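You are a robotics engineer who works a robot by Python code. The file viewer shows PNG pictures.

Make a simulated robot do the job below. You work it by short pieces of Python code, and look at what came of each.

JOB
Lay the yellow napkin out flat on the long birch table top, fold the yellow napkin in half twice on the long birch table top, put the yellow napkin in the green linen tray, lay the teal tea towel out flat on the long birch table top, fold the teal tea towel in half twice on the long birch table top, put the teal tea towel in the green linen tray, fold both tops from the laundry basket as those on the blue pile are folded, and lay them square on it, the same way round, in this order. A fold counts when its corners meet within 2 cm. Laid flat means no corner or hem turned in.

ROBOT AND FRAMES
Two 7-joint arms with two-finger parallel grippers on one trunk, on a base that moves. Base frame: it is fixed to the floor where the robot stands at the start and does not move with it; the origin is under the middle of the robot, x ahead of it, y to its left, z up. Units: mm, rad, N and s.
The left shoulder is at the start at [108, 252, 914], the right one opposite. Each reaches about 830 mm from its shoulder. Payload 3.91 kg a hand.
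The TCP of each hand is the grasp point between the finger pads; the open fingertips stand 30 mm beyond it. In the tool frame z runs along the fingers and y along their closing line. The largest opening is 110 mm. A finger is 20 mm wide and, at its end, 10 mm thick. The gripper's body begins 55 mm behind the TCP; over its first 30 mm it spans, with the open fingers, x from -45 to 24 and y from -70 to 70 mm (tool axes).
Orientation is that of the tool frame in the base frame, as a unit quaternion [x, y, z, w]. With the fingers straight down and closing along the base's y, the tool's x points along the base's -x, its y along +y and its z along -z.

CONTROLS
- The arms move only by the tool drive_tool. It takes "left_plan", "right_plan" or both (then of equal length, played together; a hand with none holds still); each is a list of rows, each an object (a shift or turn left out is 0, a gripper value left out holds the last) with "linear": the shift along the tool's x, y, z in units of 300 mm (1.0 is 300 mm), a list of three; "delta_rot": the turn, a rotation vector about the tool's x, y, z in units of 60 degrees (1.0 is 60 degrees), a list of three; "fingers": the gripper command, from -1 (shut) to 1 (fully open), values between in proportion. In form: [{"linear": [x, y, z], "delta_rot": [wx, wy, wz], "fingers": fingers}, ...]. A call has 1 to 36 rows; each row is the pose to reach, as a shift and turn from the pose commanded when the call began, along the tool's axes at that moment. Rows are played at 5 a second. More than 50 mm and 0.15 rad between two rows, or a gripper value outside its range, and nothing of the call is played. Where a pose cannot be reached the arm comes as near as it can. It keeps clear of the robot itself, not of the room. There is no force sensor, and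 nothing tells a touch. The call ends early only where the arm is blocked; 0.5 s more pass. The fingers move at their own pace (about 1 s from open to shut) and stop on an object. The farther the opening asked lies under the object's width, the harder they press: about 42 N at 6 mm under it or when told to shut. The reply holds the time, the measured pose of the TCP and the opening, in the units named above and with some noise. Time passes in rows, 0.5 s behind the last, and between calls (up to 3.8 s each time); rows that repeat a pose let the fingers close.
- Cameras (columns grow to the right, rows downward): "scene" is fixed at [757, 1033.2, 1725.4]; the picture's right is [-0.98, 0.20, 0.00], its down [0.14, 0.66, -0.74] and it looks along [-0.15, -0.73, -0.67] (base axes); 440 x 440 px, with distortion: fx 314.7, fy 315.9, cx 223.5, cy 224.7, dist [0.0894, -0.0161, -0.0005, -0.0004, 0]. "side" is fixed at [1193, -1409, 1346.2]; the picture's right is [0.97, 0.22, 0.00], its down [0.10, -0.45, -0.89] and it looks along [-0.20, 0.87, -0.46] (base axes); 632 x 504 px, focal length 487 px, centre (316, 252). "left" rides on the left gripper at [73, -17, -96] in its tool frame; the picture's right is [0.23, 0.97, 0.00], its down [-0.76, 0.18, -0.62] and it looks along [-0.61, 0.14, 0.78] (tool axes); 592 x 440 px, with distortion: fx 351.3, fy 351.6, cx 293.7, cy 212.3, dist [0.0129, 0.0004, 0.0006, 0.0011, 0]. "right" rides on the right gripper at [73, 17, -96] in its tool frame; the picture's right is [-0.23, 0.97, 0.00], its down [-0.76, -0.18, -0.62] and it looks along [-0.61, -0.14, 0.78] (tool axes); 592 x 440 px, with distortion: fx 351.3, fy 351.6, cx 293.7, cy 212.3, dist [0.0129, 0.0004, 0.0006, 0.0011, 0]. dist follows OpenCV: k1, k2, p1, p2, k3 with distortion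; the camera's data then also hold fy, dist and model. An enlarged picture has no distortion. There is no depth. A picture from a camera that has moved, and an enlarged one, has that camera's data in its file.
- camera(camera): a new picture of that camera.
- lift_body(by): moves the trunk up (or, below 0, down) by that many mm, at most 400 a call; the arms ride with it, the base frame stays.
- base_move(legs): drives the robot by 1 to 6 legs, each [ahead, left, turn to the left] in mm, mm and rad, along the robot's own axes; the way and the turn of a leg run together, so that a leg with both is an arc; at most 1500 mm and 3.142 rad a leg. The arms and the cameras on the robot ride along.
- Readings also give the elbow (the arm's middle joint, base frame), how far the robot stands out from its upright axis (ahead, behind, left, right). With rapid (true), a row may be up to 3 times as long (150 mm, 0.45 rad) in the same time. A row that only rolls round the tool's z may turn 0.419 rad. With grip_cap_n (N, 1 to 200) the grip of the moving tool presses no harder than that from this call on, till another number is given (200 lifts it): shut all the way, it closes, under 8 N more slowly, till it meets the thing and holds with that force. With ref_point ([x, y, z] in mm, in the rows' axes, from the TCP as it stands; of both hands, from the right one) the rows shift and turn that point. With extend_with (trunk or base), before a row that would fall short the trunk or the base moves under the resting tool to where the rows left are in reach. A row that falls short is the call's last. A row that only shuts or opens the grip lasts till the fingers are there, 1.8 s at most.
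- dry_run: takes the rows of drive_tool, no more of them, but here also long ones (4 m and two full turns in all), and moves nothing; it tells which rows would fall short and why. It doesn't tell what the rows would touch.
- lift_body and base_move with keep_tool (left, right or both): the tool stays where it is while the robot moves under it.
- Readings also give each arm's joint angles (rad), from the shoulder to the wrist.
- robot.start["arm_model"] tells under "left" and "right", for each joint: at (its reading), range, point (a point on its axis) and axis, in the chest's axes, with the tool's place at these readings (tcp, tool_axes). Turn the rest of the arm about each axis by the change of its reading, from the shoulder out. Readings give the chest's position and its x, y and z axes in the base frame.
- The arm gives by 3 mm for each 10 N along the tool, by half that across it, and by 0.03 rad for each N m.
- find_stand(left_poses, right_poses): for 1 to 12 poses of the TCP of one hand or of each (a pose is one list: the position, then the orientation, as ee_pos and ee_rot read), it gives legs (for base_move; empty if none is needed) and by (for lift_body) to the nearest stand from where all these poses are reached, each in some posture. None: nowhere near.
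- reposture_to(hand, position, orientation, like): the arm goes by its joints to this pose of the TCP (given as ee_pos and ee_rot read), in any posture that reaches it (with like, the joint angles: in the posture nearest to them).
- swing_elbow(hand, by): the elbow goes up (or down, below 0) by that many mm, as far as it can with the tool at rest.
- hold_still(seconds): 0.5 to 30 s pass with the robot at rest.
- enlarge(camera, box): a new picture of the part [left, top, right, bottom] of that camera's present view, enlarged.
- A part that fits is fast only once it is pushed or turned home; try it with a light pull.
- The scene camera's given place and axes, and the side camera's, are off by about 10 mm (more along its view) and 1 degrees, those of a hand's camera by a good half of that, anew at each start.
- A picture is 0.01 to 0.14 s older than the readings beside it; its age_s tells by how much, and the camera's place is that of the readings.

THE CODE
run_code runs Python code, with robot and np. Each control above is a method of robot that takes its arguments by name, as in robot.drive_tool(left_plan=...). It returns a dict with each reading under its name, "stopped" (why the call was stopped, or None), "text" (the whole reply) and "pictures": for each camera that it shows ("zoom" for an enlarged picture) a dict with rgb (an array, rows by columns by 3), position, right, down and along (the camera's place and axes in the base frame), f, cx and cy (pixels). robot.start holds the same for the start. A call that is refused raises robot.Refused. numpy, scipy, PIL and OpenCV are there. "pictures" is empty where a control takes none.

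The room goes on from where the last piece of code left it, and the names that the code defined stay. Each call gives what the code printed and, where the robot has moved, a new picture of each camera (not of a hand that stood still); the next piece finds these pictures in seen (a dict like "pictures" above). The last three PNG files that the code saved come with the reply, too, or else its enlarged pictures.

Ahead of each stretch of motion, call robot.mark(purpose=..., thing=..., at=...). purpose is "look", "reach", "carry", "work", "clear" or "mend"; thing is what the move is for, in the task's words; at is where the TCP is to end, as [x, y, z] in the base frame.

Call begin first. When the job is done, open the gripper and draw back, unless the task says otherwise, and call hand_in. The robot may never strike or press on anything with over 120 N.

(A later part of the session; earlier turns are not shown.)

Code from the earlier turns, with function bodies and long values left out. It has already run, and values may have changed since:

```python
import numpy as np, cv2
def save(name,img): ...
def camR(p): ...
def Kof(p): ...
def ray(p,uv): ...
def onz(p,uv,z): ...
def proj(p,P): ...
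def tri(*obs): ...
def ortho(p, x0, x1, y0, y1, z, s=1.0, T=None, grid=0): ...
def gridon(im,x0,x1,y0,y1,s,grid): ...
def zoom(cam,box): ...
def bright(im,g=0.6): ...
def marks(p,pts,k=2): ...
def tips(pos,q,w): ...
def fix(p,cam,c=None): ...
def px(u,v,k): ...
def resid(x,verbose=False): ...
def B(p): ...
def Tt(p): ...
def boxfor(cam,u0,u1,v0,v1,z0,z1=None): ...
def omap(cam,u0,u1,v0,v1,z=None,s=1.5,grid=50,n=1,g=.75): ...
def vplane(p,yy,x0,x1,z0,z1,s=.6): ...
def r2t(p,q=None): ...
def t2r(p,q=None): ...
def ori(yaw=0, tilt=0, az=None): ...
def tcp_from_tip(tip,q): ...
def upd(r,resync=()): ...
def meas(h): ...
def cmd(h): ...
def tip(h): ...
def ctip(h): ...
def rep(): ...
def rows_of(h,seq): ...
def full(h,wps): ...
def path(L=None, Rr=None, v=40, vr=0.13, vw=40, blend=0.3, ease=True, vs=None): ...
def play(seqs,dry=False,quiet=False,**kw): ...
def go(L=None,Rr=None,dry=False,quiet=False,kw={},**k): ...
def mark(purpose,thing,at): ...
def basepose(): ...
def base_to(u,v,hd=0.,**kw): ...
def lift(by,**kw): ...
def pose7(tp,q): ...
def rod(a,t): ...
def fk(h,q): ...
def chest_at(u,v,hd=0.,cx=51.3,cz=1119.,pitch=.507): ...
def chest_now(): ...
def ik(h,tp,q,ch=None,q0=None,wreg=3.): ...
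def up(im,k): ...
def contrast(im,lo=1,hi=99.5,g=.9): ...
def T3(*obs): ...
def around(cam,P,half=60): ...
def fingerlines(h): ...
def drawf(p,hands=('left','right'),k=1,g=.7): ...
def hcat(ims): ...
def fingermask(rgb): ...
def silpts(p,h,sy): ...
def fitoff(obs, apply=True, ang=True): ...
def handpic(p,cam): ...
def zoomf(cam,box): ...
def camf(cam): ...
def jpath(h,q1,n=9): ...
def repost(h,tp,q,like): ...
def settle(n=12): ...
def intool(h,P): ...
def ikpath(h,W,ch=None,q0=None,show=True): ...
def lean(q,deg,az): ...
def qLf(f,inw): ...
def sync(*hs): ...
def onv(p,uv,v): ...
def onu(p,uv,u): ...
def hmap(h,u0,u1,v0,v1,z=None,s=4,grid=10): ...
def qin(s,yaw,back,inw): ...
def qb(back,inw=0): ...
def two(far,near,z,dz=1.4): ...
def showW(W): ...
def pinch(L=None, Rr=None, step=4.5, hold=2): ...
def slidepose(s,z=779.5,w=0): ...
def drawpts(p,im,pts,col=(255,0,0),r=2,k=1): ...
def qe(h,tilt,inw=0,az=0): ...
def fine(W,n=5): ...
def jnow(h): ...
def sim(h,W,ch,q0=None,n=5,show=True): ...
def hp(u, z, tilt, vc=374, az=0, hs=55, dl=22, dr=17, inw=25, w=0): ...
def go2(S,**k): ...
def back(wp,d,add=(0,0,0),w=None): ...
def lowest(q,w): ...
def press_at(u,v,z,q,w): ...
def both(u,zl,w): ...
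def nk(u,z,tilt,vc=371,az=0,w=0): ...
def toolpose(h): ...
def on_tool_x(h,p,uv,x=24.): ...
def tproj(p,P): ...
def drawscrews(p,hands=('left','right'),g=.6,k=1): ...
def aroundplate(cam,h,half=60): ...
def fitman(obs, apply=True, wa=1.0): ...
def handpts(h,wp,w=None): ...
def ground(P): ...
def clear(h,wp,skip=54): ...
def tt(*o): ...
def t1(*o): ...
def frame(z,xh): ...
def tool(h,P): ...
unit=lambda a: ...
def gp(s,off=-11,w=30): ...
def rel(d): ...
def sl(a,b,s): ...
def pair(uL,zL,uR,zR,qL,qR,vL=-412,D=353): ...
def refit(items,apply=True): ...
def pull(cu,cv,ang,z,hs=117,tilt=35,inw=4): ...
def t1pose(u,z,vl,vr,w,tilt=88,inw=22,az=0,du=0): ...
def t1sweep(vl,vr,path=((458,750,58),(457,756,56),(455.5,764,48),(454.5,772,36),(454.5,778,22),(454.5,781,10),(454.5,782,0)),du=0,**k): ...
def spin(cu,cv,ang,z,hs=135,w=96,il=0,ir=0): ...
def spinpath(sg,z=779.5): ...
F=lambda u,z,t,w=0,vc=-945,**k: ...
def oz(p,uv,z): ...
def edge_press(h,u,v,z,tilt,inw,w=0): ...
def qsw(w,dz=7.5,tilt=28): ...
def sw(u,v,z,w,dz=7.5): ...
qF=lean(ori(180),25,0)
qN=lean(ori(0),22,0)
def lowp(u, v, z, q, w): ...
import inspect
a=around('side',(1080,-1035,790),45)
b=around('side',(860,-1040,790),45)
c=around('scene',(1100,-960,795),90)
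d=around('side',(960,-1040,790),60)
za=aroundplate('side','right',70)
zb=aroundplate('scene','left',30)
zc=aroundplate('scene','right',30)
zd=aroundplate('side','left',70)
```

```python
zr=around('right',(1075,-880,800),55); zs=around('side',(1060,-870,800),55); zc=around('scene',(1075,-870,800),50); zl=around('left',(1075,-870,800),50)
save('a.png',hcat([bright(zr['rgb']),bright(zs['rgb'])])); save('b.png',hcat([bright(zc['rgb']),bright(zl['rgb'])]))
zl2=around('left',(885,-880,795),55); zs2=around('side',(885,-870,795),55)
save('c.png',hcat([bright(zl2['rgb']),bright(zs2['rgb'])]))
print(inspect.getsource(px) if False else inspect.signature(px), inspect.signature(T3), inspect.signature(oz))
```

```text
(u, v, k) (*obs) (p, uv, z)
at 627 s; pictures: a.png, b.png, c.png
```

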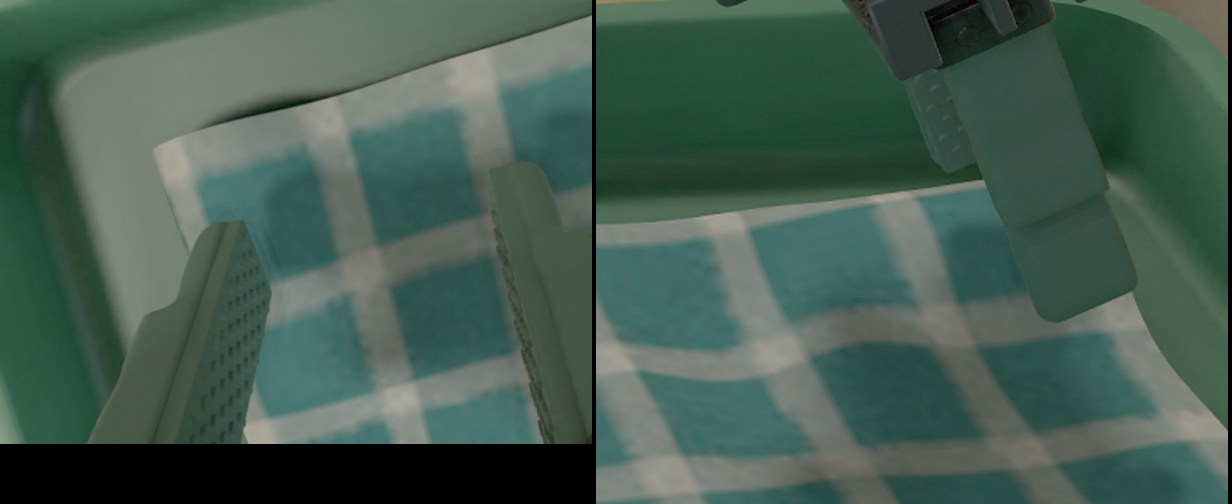

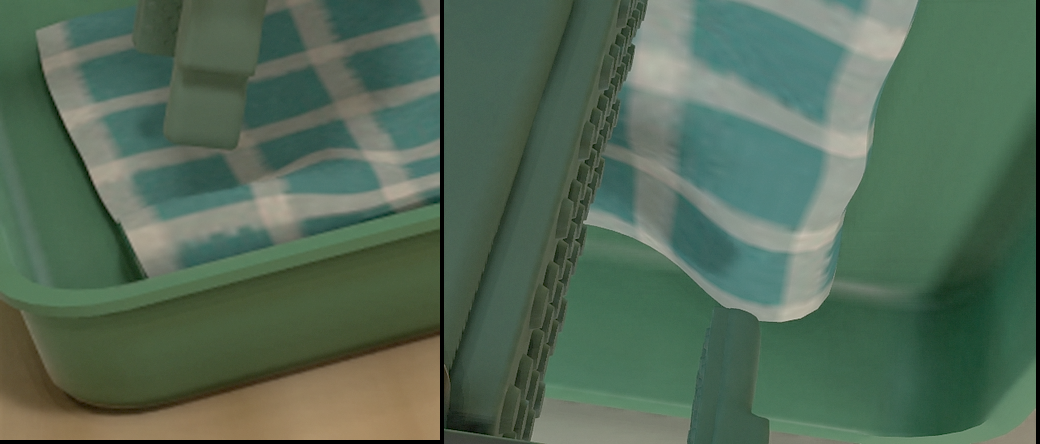

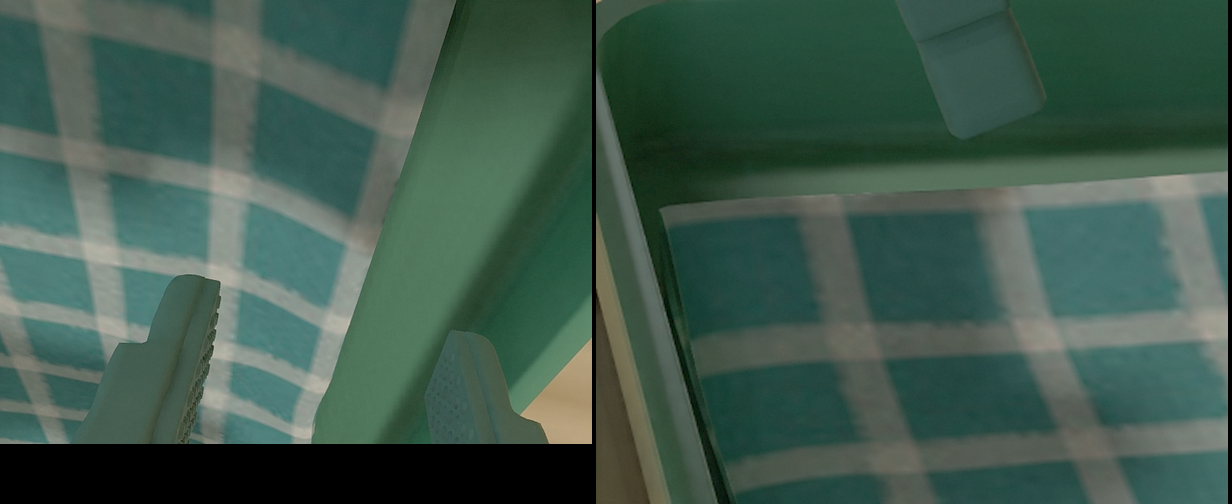

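```python
def t1(*o):
    P,e=T3(*[(p,(x,y)) for p,x,y in o]); return np.round(P,1),np.round(e,1)
print('far mid', t1((zl,368,243),(zc,283,213)))
print('far hem mid', t1((zl,361,305),(zc,163,252),(zr,175,160)))
print('far 2nd', t1((zl,213,172),(zs,345,322),(zr,365,268)))
print('far hem 2nd', t1((zc,135,205),(zr,325,118)))
print('near 2nd', t1((zl2,238,58),(zs2,252,340)),t1((zl2,230,185),(zs2,436,330)))
print('near mid', t1((zl2,398,112),(zs2,228,207)),t1((zl2,365,228),(zs2,403,200)))
for z in (790,795,800): print(z,oz(zl2,(398,112),z),oz(zl2,(365,228),z),oz(zl2,(418,125),z))
```

```text
far mid (array([1057.2, -853.8,  808.1]), array([2., 2.]))
far hem mid (array([1094.9, -852.7,  806.2]), array([3.6, 2.6, 3.2]))
far 2nd (array([1059.7, -892.1,  797.1]), array([2.5, 1. , 2. ]))
far hem 2nd (array([1097.4, -892.7,  799.5]), array([0.3, 0.3]))
near 2nd (array([ 867.2, -896.6,  792.1]), array([1.6, 1.6])) (array([ 906.8, -895.5,  791. ]), array([0.9, 0.9]))
near mid (array([ 867.2, -858.7,  800.3]), array([0.3, 0.3])) (array([ 906.7, -856.4,  798. ]), array([0.6, 0.6]))
790 [ 874. -857.  790.] [ 913.6 -855.1  790. ] [ 876.2 -851.2  790. ]
795 [ 870.5 -857.8  795. ] [ 908.8 -856.1  795. ] [ 872.6 -852.2  795. ]
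800 [ 867.1 -858.7  800. ] [ 903.9 -857.   800. ] [ 869.1 -853.3  800. ]
at 627 s; pictures: none, as the robot has not moved
```

```python
mark('mend','teal tea towel',(1062,-860,822))
R1=lowp(1060,-862,822,qF,44); R2=lowp(1060,-860,793.5,qF,44)
L1=lowp(888,-864,830,qN,44); L2=lowp(890,-862,812,qN,44)
for h,w in (('right',R1),('right',R2),('left',L1),('left',L2)): print(h,np.round(w[0]),clear(h,w))
r=go(L=[L1,L2],Rr=[R1,R2],dry=True); print(r['text'][:200])
```

```text
right [1069. -862.  826.] (37.0, 58.2, array([ 992., -810.,  884.]))
right [1069. -860.  798.] (8.5, 29.7, array([ 992., -808.,  856.]))
left [ 897. -864.  834.] (45.0, 68.2, array([ 879., -842.,  853.]))
left [ 899. -862.  816.] (27.0, 50.2, array([ 881., -840.,  835.]))
dry 2 rows: right hand would fall short: row 2 (row 2: the arm would meet the other arm; short by 19.0 mm and 0.0 rad; the last pose is in reach with the trunk moved by -50.0 mm; with extend_with the robot looks for a place from which the rows are in reach)
right hand would fall short: row 2 (row 2: the arm would meet the other arm; short by 19.0 mm and 0.0 rad; the last pose is in reach with the trunk moved by -50.0 mm; with extend_with the robot looks
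at 627 s; pictures: scene, side
```

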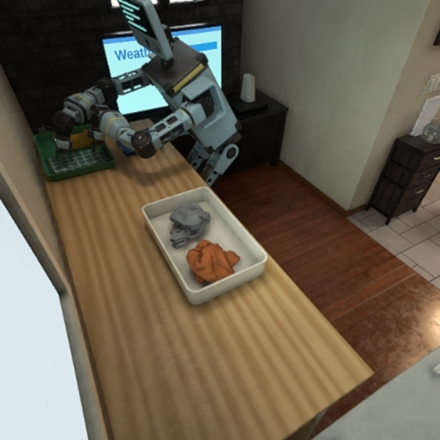

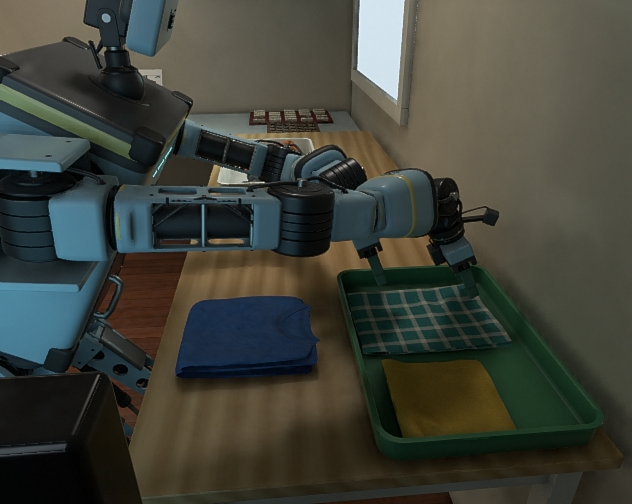

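```python
for tn,tf in ((32,25),(38,25),(32,20),(38,20),(44,22)):
    qn=lean(ori(0),tn,0); qf=lean(ori(180),tf,0)
    Ls=[lowp(888,-864,835,qn,44),lowp(888,-862,812,qn,44),lowp(888,-860,792,qn,0),lowp(888,-950,900,qn,0),lowp(888,-1030,960,qn,0),lowp(888,-850,795,qn,0)]
    Rs=[lowp(1060,-880,826,qf,44),lowp(1060,-860,812,qf,44),lowp(1060,-860,792,qf,0),lowp(1060,-950,900,qf,0),lowp(1060,-1030,960,qf,0),lowp(1060,-850,795,qf,0)]
    r=go(L=Ls,Rr=Rs,dry=True,quiet=True); print(tn,tf,r['text'][:260]); print(clear('left',Ls[2]))
```

```text
dry 17 rows: right hand would fall short: row 17 (row 17: the arm is stretched; short by 17.0 mm and 0.0 rad; the last pose is in reach with the trunk moved by -100.0 mm; with extend_with the robot looks for a place from which the rows are in reach)
32 25 right hand would fall short: row 17 (row 17: the arm is stretched; short by 17.0 mm and 0.0 rad; the last pose is in reach with the trunk moved by -100.0 mm; with extend_with the robot looks for a place from which the rows are in reach)
(7.0, 23.9, array([ 754., -897.,  836.]))
dry 18 rows: right hand would fall short: row 18 (row 18: the arm is stretched; short by 17.0 mm and 0.0 rad; the last pose is in reach with the trunk moved by -100.0 mm; with extend_with the robot looks for a place from which the rows are in reach)
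38 25 right hand would fall short: row 18 (row 18: the arm is stretched; short by 17.0 mm and 0.0 rad; the last pose is in reach with the trunk moved by -100.0 mm; with extend_with the robot looks for a place from which the rows are in reach)
(7.0, 9.7, array([ 751., -897.,  822.]))
dry 17 rows: right hand would fall short: row 2, 3, 4, 16, 17 (row 2: the arm is stretched; short by 8.0 mm and 0.035 rad; the last pose is in reach with the trunk moved by -150.0 mm; with extend_with the robot looks for a place from which the rows are in reach)
32 20 right hand would fall short: row 2, 3, 4, 16, 17 (row 2: the arm is stretched; short by 8.0 mm and 0.035 rad; the last pose is in reach with the trunk moved by -150.0 mm; with extend_with the robot looks for a place from which the rows are in reach)
(7.0, 23.9, array([ 754., -897.,  836.]))
dry 18 rows: right hand would fall short: row 3, 4, 5, 17, 18 (row 3: the arm is stretched; short by 12.0 mm and 0.035 rad; the last pose is in reach with the trunk moved by -150.0 mm; with extend_with the robot looks for a place from which the rows are in reach)
38 20 right hand would fall short: row 3, 4, 5, 17, 18 (row 3: the arm is stretched; short by 12.0 mm and 0.035 rad; the last pose is in reach with the trunk moved by -150.0 mm; with extend_with the robot looks for a place from which the rows are in reach)
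(7.0, 9.7, array([ 751., -897.,  822.]))
dry 18 rows: right hand would fall short: row 4, 5, 17, 18 (row 4: the arm is stretched; short by 7.0 mm and 0.0 rad; the last pose is in reach with the trunk moved by -100.0 mm; with extend_with the robot looks for a place from which the rows are in reach)
44 22 right hand would fall short: row 4, 5, 17, 18 (row 4: the arm is stretched; short by 7.0 mm and 0.0 rad; the last pose is in reach with the trunk moved by -100.0 mm; with extend_with the robot looks for a place from which the rows are in reach)
(7.0, -4.8, array([ 748., -897.,  807.]))
at 627 s; pictures: scene, side
```

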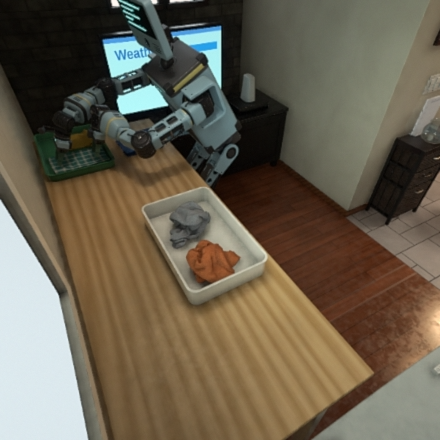

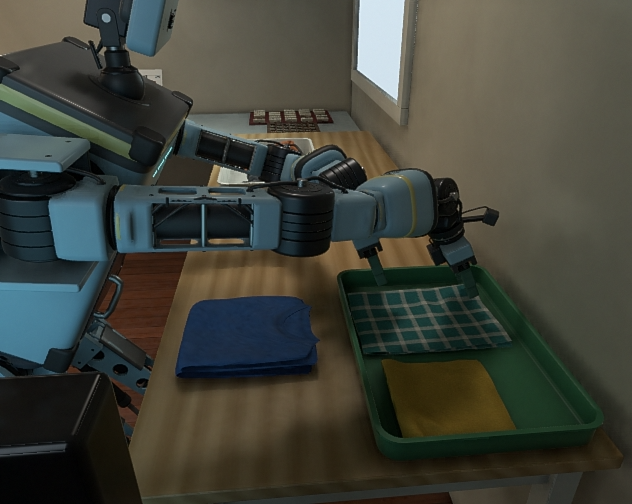

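```python
for tn,tf,uf in ((32,28,1057),(33,30,1057),(34,32,1060)):
    qn=lean(ori(0),tn,0); qf=lean(ori(180),tf,0)
    Ls=[lowp(888,-864,835,qn,44),lowp(888,-862,812,qn,44),lowp(888,-860,792,qn,0),lowp(888,-950,900,qn,0),lowp(888,-1050,960,qn,0),lowp(888,-845,795,qn,0)]
    Rs=[lowp(uf,-880,826,qf,44),lowp(uf,-860,812,qf,44),lowp(uf,-860,792,qf,0),lowp(uf,-950,900,qf,0),lowp(uf,-1050,960,qf,0),lowp(uf,-845,795,qf,0)]
    r=go(L=Ls,Rr=Rs,dry=True,quiet=True); print(clear('left',Ls[2]))
```

```text
dry 18 rows: left hand would fall short: row 10, 11 (row 10: the arm would meet the robot's body; short by 5.0 mm and 0.0 rad; another posture of the arm reaches the last pose; with extend_with the robot looks for a place from which the rows are in reach)
(7.0, 23.9, array([ 754., -897.,  836.]))
dry 18 rows: left hand would fall short: row 11 (row 11: the arm would meet the robot's body; short by 6.0 mm and 0.0 rad; another posture of the arm reaches the last pose; with extend_with the robot looks for a place from which the rows are in reach)
(7.0, 21.6, array([ 754., -897.,  834.]))
dry 18 rows: left hand would fall short: row 11 (row 11: the arm would meet the robot's body; short by 5.0 mm and 0.0 rad; another posture of the arm reaches the last pose; with extend_with the robot looks for a place from which the rows are in reach)
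(7.0, 19.2, array([ 753., -897.,  831.]))
at 627 s; pictures: scene, side
```

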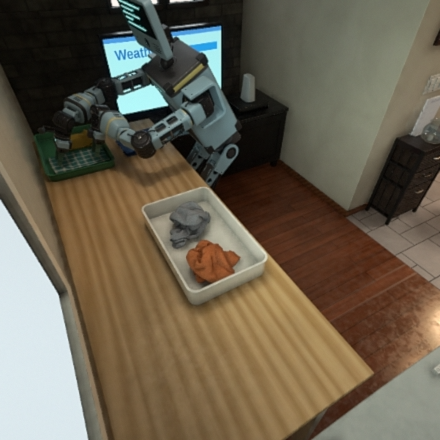

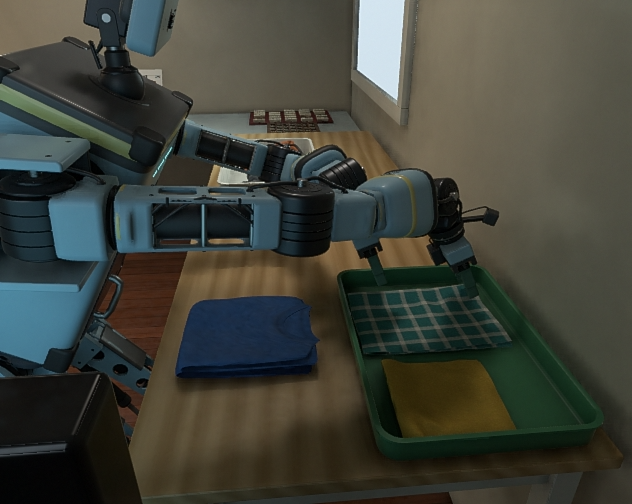

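```python
qN=lean(ori(0),32,0); qF=lean(ori(180),28,0)
Ls=[lowp(886,-864,832,qN,44),lowp(888,-862,818,qN,44),lowp(888,-861,808,qN,44)]
Rs=[lowp(1058,-880,826,qF,46),lowp(1057,-860,818,qF,44),lowp(1057,-860,793.5,qF,44)]
r=go(L=Ls,Rr=Rs,dry=True,quiet=True)
if 'every row' in r['text']:
    go(L=Ls,Rr=Rs,v=20)
    zr=around('right',(1070,-860,800),45); zs=around('side',(1060,-870,800),55); zc=around('scene',(1075,-870,800),50); zl=around('left',(1075,-860,800),45)
    save('a.png',hcat([bright(zr['rgb']),bright(zs['rgb'])])); save('b.png',hcat([bright(zc['rgb']),bright(zl['rgb'])]))
```

```text
dry 4 rows: every row is in reach
l tip [ 895.9 -860.6  811.4] err [-0.5  0.4 -1.8] 0.004 w 44.0 j [ 1.64  0.2  -1.35  1.66  0.6  -1.59  1.33] el [ 693. -566.  969.]
r tip [1065.6 -859.3  798.4] err [-0.2  0.5  0.2] 0.005 w 44.7 j [ 1.92 -0.16 -1.7   0.52  1.22 -1.02 -2.32] el [  711. -1029.  1048.]
at 629 s; pictures: scene, right, left, side, a.png, b.png
```

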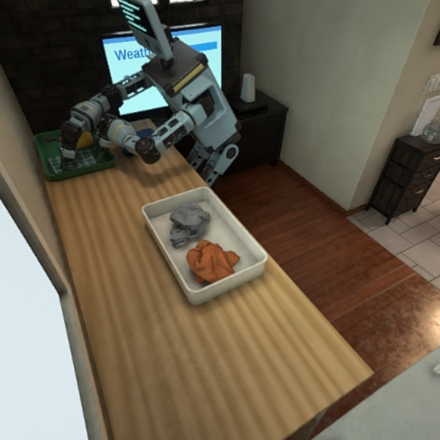

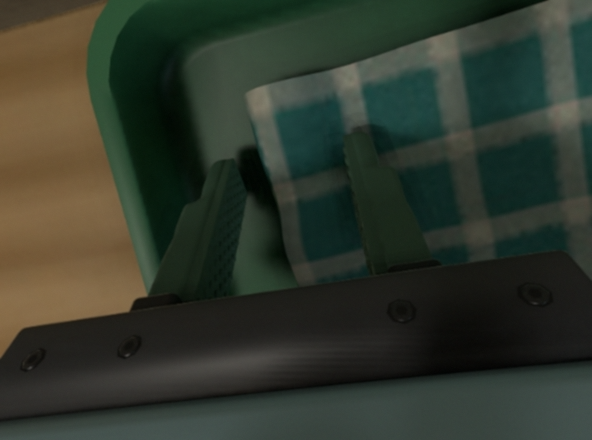

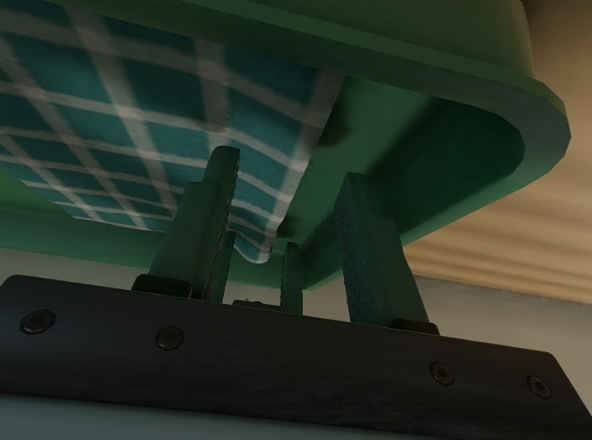

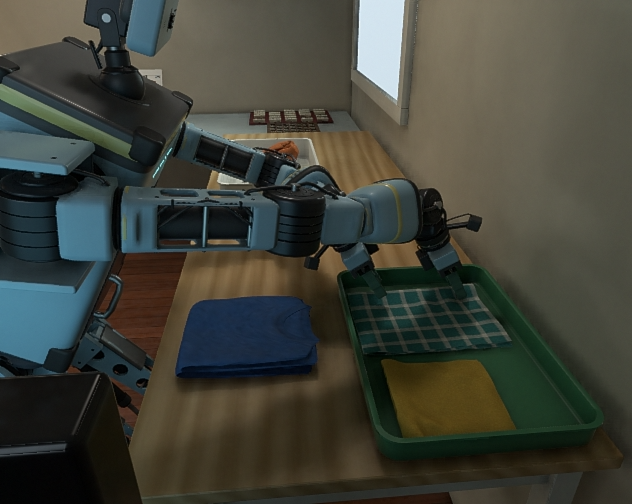

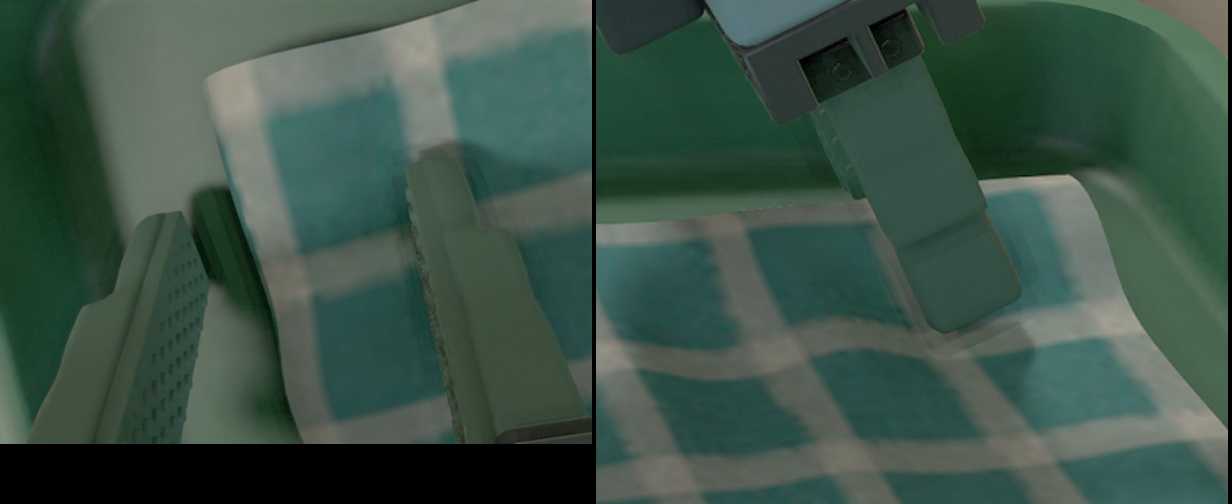

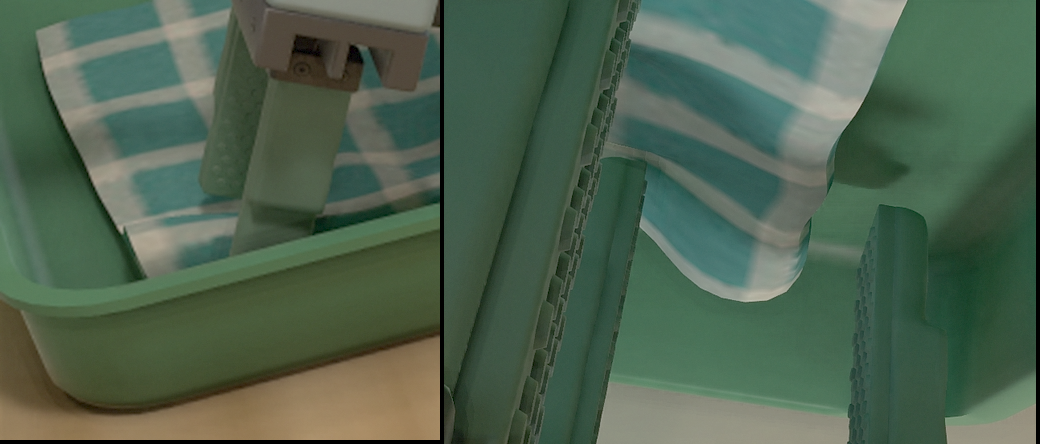

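```python
w=lowp(1057,-860,792,qF,44)
pinch(Rr=w); rep()
zr=around('right',(1070,-860,800),45); zs=around('side',(1060,-870,800),55); zc=around('scene',(1075,-870,800),50); zl=around('left',(1000,-860,800),55)
save('a.png',hcat([bright(zr['rgb']),bright(zs['rgb'])])); save('b.png',hcat([bright(zc['rgb']),bright(zl['rgb'])]))
```

```text
l tip [ 895.7 -860.5  811.5] err [-0.7  0.5 -1.7] 0.004 w 44.0 j [ 1.64  0.2  -1.35  1.66  0.6  -1.59  1.32] el [ 693. -566.  969.]
r tip [1065.8 -860.5  797.7] err [-0.2 -0.5  0.9] 0.006 w 3.7 j [ 1.92 -0.15 -1.7   0.54  1.22 -1.02 -2.31] el [  712. -1032.  1047.]
at 632 s; pictures: scene, right, side, a.png, b.png
```

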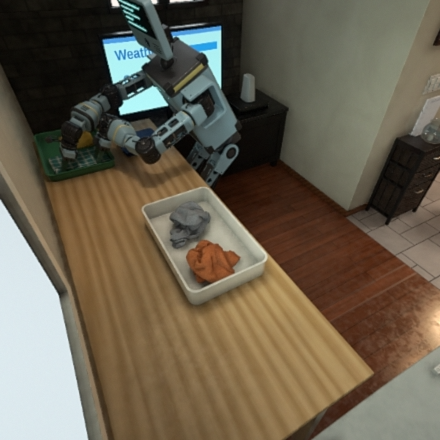

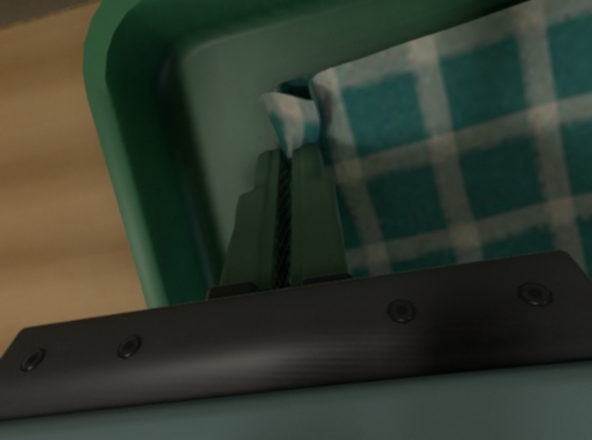

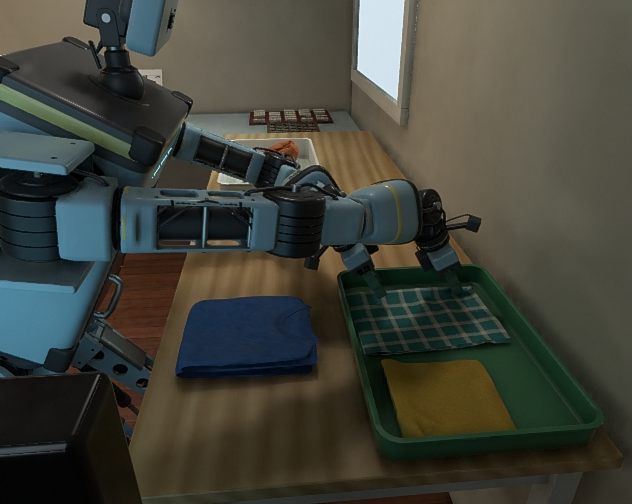

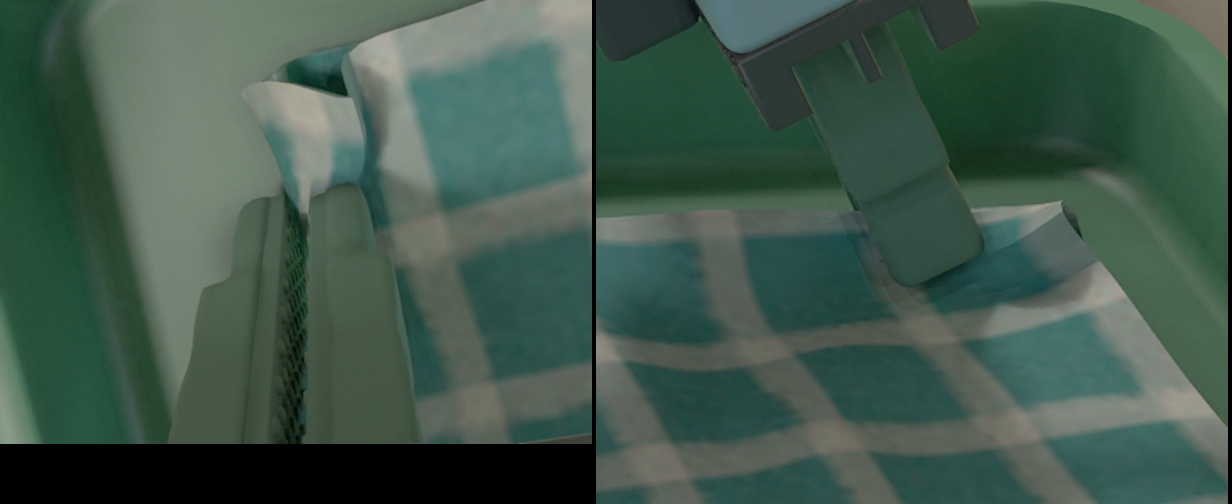

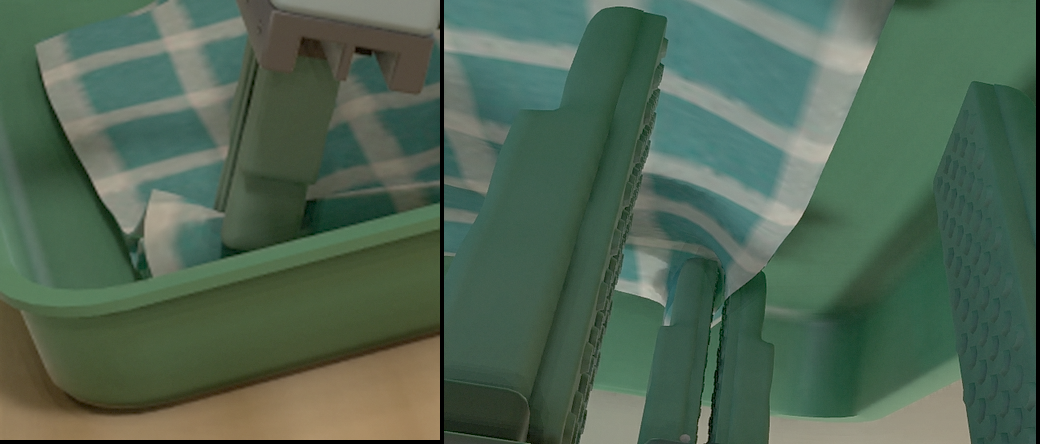

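```python
w=lowp(1057,-866,814,qF,0); wl=lowp(888,-863,812,qN,44)
go(L=[wl],Rr=[w],v=8)
zr=around('right',(1070,-866,815),45); zs=around('side',(980,-930,800),140); zc=around('scene',(1075,-870,805),60); zl=camf('left')
save('a.png',hcat([bright(zr['rgb']),bright(zs['rgb'])])); save('b.png',hcat([bright(zc['rgb']),bright(zl['rgb'])]))
```

```text
l tip [ 896.5 -863.7  817.7] err [ 0.1 -0.7  0.5] 0.004 w 44.0 j [ 1.64  0.2  -1.35  1.66  0.6  -1.6   1.32] el [ 696. -569.  970.]
r tip [1065.  -865.9  817.7] err [-0.8  0.  -1. ] 0.003 w 3.7 j [ 1.96 -0.1  -1.69  0.63  1.21 -1.06 -2.28] el [  715. -1048.  1060.]
at 633 s; pictures: scene, right, left, side, a.png, b.png
```

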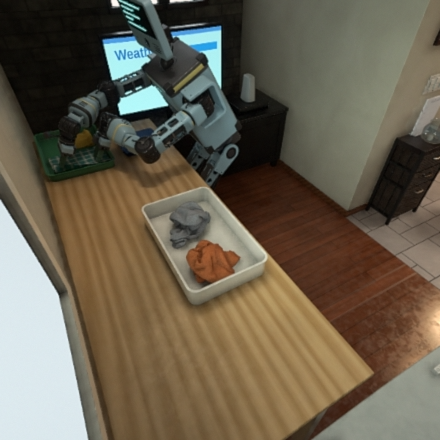

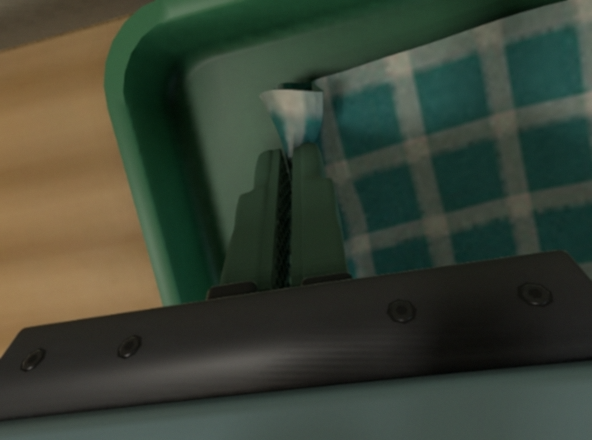

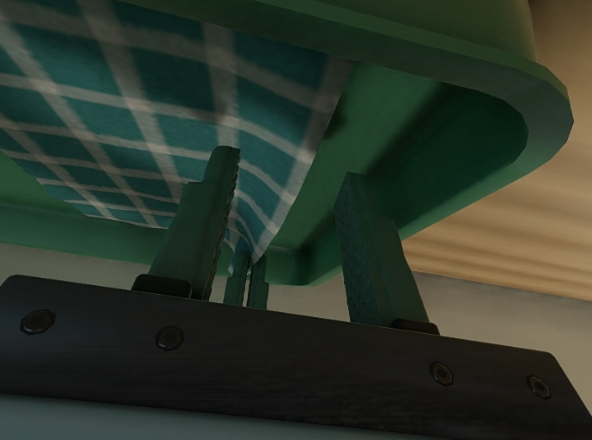

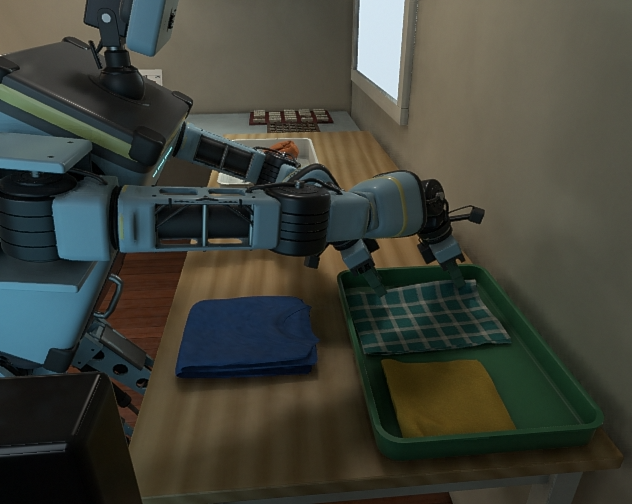

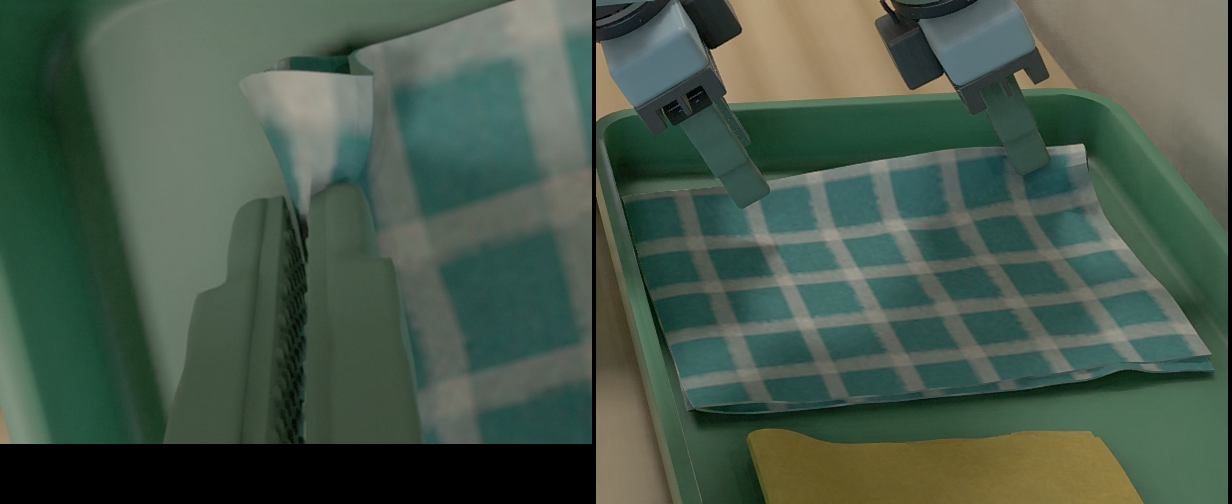

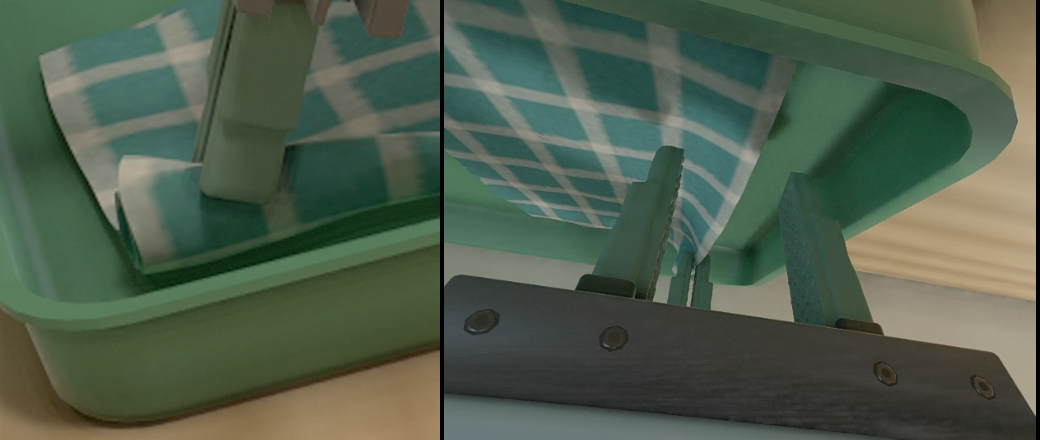

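```python
zl2=around('left',(895,-860,800),50); zs2=around('side',(895,-865,800),55); zc2=around('scene',(895,-860,800),55)
save('a.png',hcat([bright(zl2['rgb']),bright(zs2['rgb'])])); save('b.png',bright(zc2['rgb']))
```

```text
at 633 s; pictures: a.png, b.png
```

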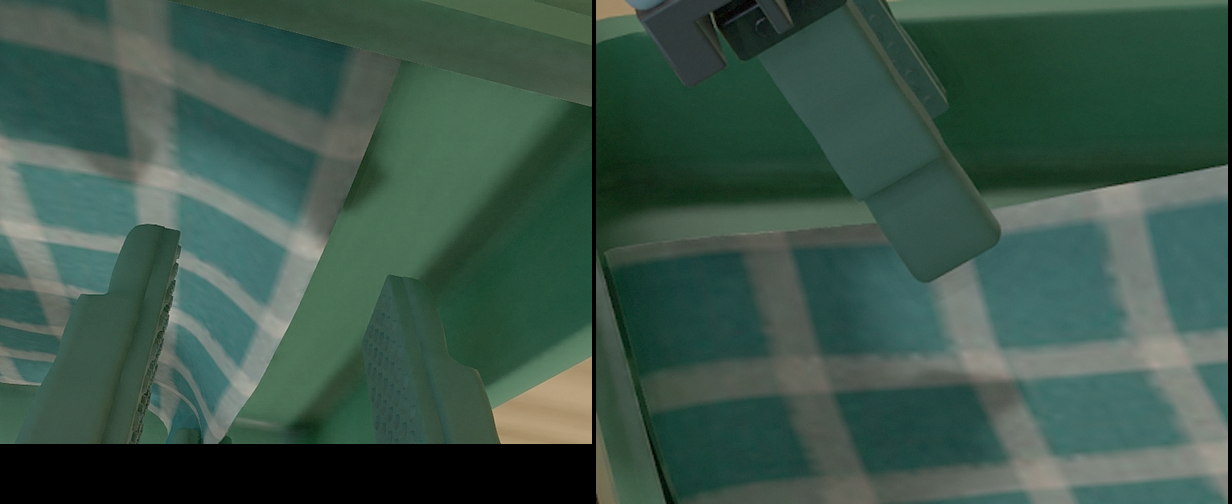

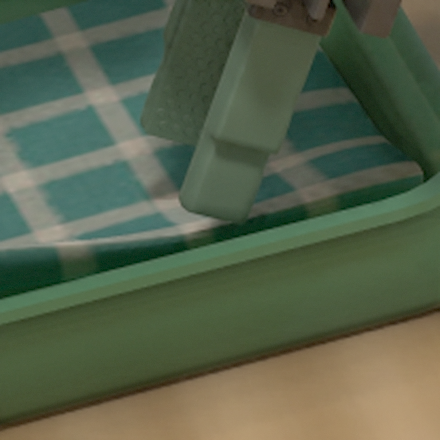

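```python
print(t1((zl2,338,145),(zs2,170,243),(zc2,305,177)))
print(t1((zl2,305,243),(zc2,185,222)))
print(t1((zl2,268,328),(zs2,525,190),(zc2,70,248)))
print(t1((zl2,150,68),(zs2,205,378)),t1((zl2,155,172),(zs2,385,362)))
```

```text
(array([ 863.3, -861.2,  803.7]), array([2.6, 1.5, 2.9]))
(array([ 904.6, -857.1,  801.7]), array([2.2, 2.2]))
(array([ 943. , -856.4,  806.9]), array([1. , 0.8, 1.1]))
(array([ 865.9, -895.4,  790.7]), array([1.3, 1.3])) (array([ 904.3, -893.7,  789.4]), array([0.5, 0.5]))
at 633 s; pictures: none, as the robot has not moved
```

```python
wl=lowp(892,-862,790.5,qN,44)
print(clear('left',wl))
go(L=[wl],v=14,quiet=True)
pinch(L=wl); rep()
zl2=camf('left'); zs2=around('side',(895,-865,800),55); zc2=around('scene',(895,-860,800),55)
save('a.png',hcat([bright(zl2['rgb']),bright(zs2['rgb'])])); save('b.png',bright(zc2['rgb']))
```

```text
(5.5, 22.4, array([ 758., -899.,  834.]))
l tip [ 900.6 -862.3  797.2] err [ 0.  -0.2  1.4] 0.004 w 3.9 j [ 1.63  0.2  -1.38  1.62  0.58 -1.55  1.33] el [ 691. -569.  958.]
r tip [1064.8 -865.5  817.7] err [-1.   0.4 -1. ] 0.003 w 3.7 j [ 1.96 -0.1  -1.69  0.64  1.21 -1.06 -2.28] el [  713. -1049.  1061.]
at 637 s; pictures: scene, left, side, a.png, b.png
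```

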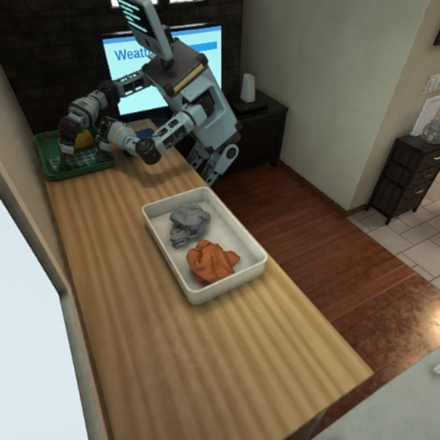

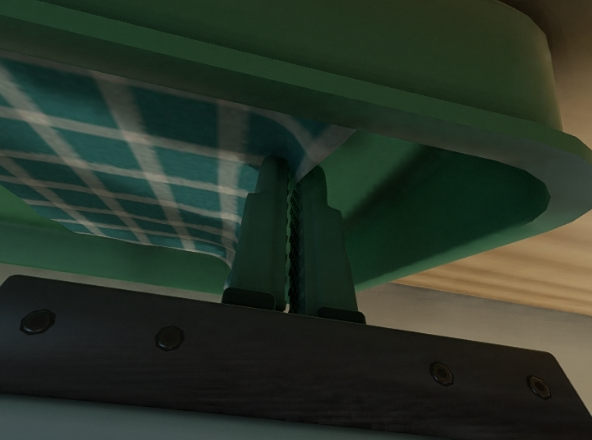

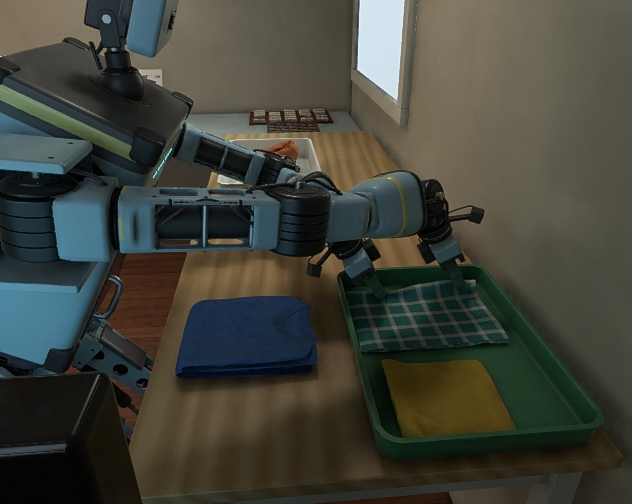

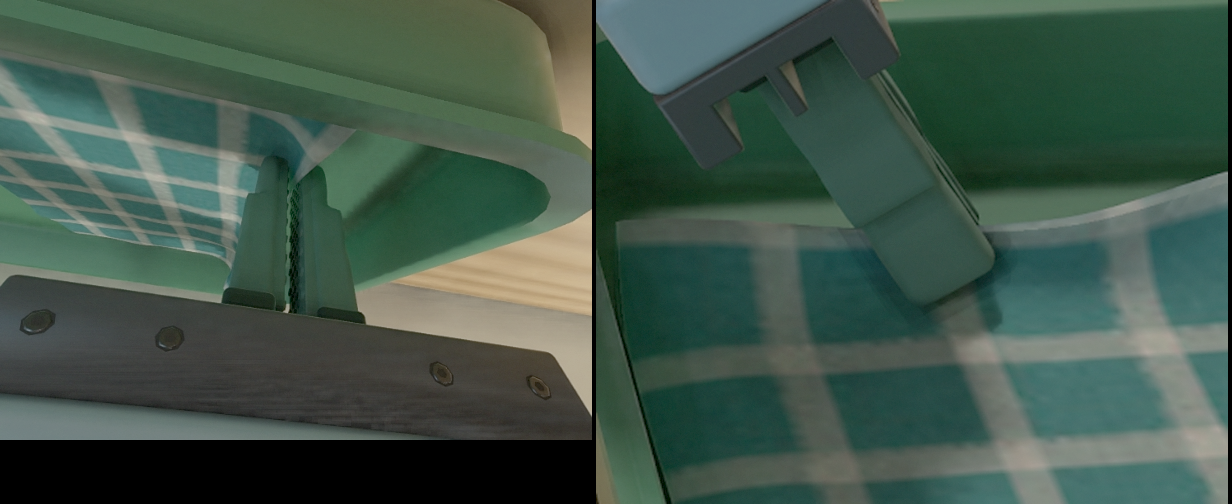

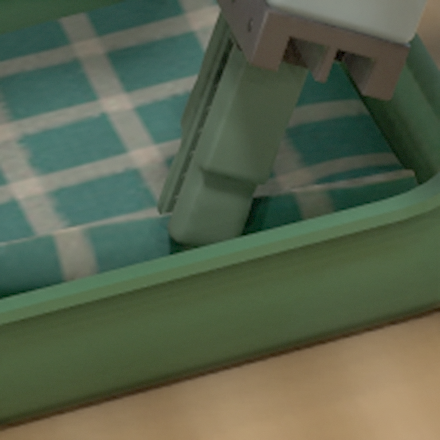

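```python
def hp(v,z,du=0,w=0,dzl=0,dvl=0): return lowp(892+du,v+dvl,z+dzl,qN,w),lowp(1057.5+du,v,z,qF,w)
P=[hp(-870,822,2,dzl=-3),hp(-895,860,4),hp(-940,915,5),hp(-985,962,5),hp(-995,975,5)]
r=go(L=[p[0] for p in P],Rr=[p[1] for p in P],dry=True,quiet=True,v=22)
if 'every row' in r['text']:
    go(L=[p[0] for p in P],Rr=[p[1] for p in P],v=22)
```

```text
dry 12 rows: every row is in reach
l tip [ 905.2 -994.9  979.9] err [-0.2  0.1 -0.3] 0.002 w 3.9 j [ 1.97 -0.24 -1.21  1.22  0.76 -1.75  1.25] el [ 708. -712. 1079.]
r tip [1070.7 -994.7  979.5] err [-0.7  0.2 -0.2] 0.003 w 3.7 j [ 2.23  0.28 -1.63  1.    1.37 -1.26 -2.38] el [  714. -1173.  1150.]
at 640 s; pictures: scene, right, left, side
```

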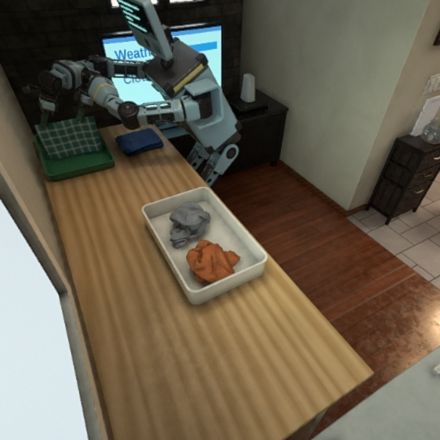

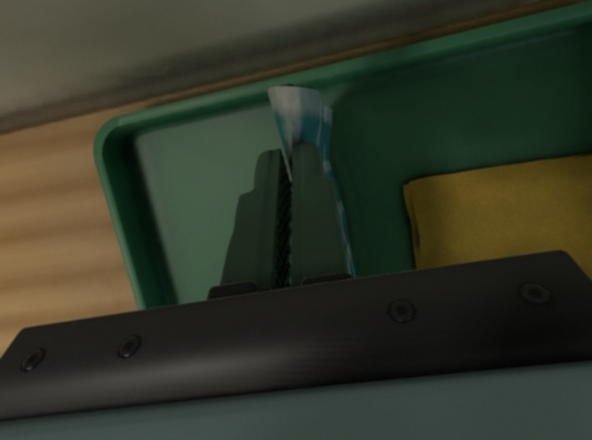

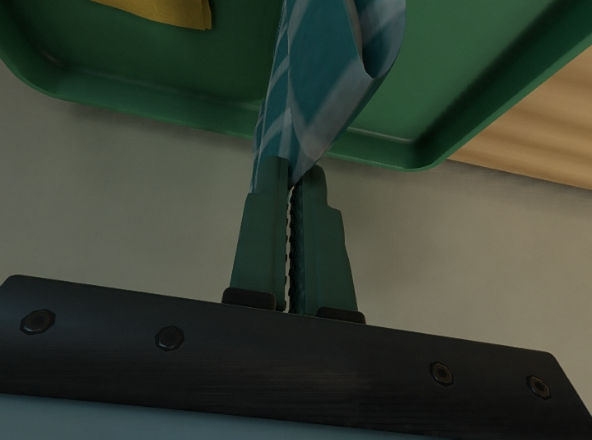

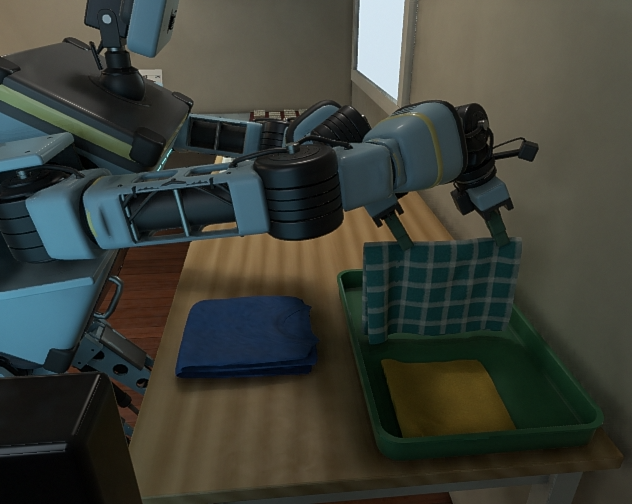

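```python
zs=around('side',(975,-995,880),150); zc=around('scene',(975,-995,870),170)
z1=around('side',(1090,-995,815),50); z2=around('scene',(1090,-995,815),55); z3=around('side',(860,-995,815),50); z4=around('scene',(860,-995,815),55)
save('a.png',hcat([bright(zs['rgb']),bright(zc['rgb'])])); save('b.png',hcat([bright(z1['rgb']),bright(z2['rgb'])])); save('c.png',hcat([bright(z3['rgb']),bright(z4['rgb'])]))
```

```text
at 642 s; pictures: a.png, b.png, c.png
```

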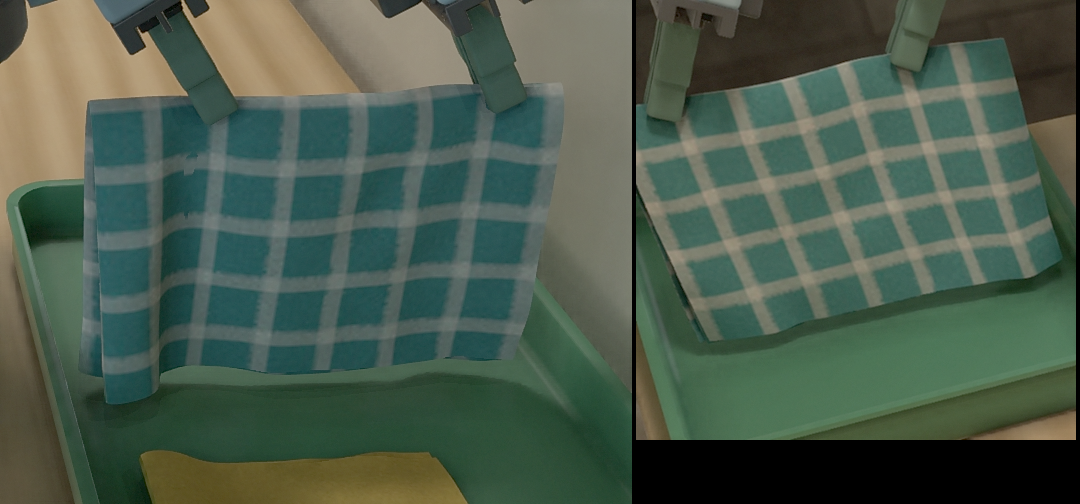

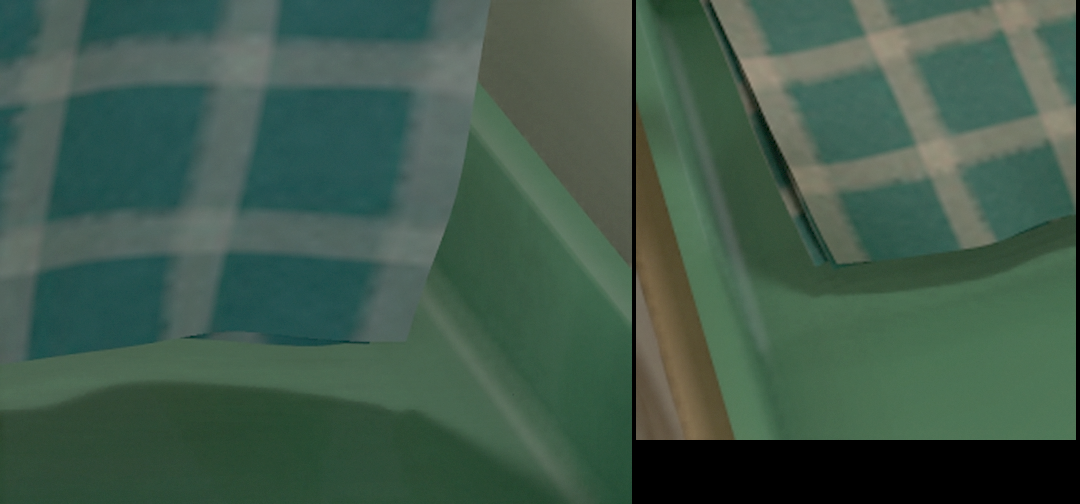

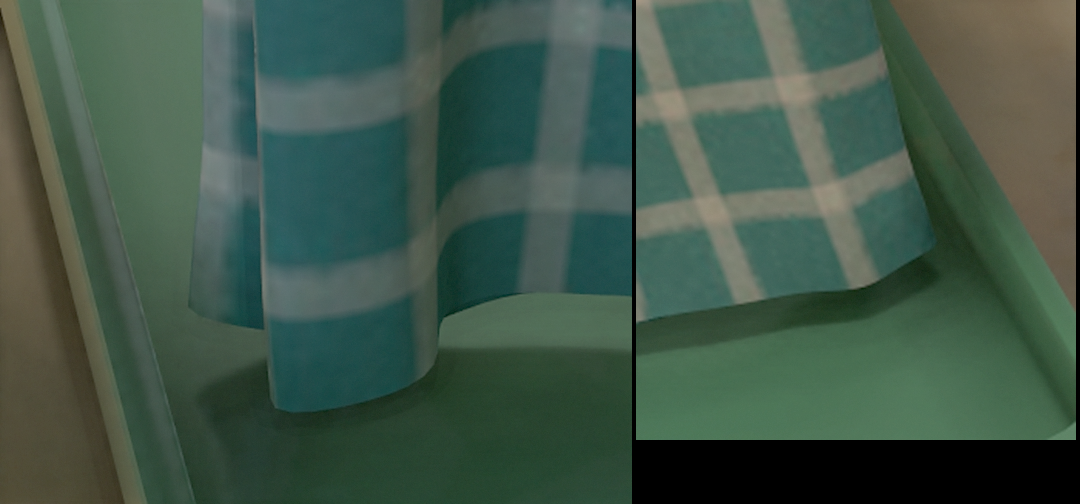

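```python
print('far corner',t1((z1,410,342),(z2,182,265)))
print('near B corner',t1((z3,190,306),(z4,300,243)))
l=camf('left'); 
print('flute on u=',[np.round(onu(z3,(277,409),u)) for u in (840,845,850)],[np.round(oz(z3,(277,409),z)) for z in (792,797,802)])
zn=around('side',(880,-1075,795),60); zn2=around('scene',(900,-1100,795),90); zr=around('right',(1030,-1080,790),70)
save('a.png',hcat([bright(zn['rgb']),bright(zr['rgb'])])); save('b.png',hcat([bright(l['rgb']),bright(zn2['rgb'])]))
```

```text
far corner (array([ 1107.2, -1004.3,   798.2]), array([1.1, 1.1]))
near B corner (array([ 836. , -991.7,  801.1]), array([0.2, 0.2]))
flute on u= [array([  840., -1055.,   825.]), array([  845., -1034.,   808.]), array([  850., -1012.,   790.])] [array([  850., -1014.,   792.]), array([  848., -1021.,   797.]), array([  847., -1027.,   802.])]
at 642 s; pictures: a.png, b.png
```

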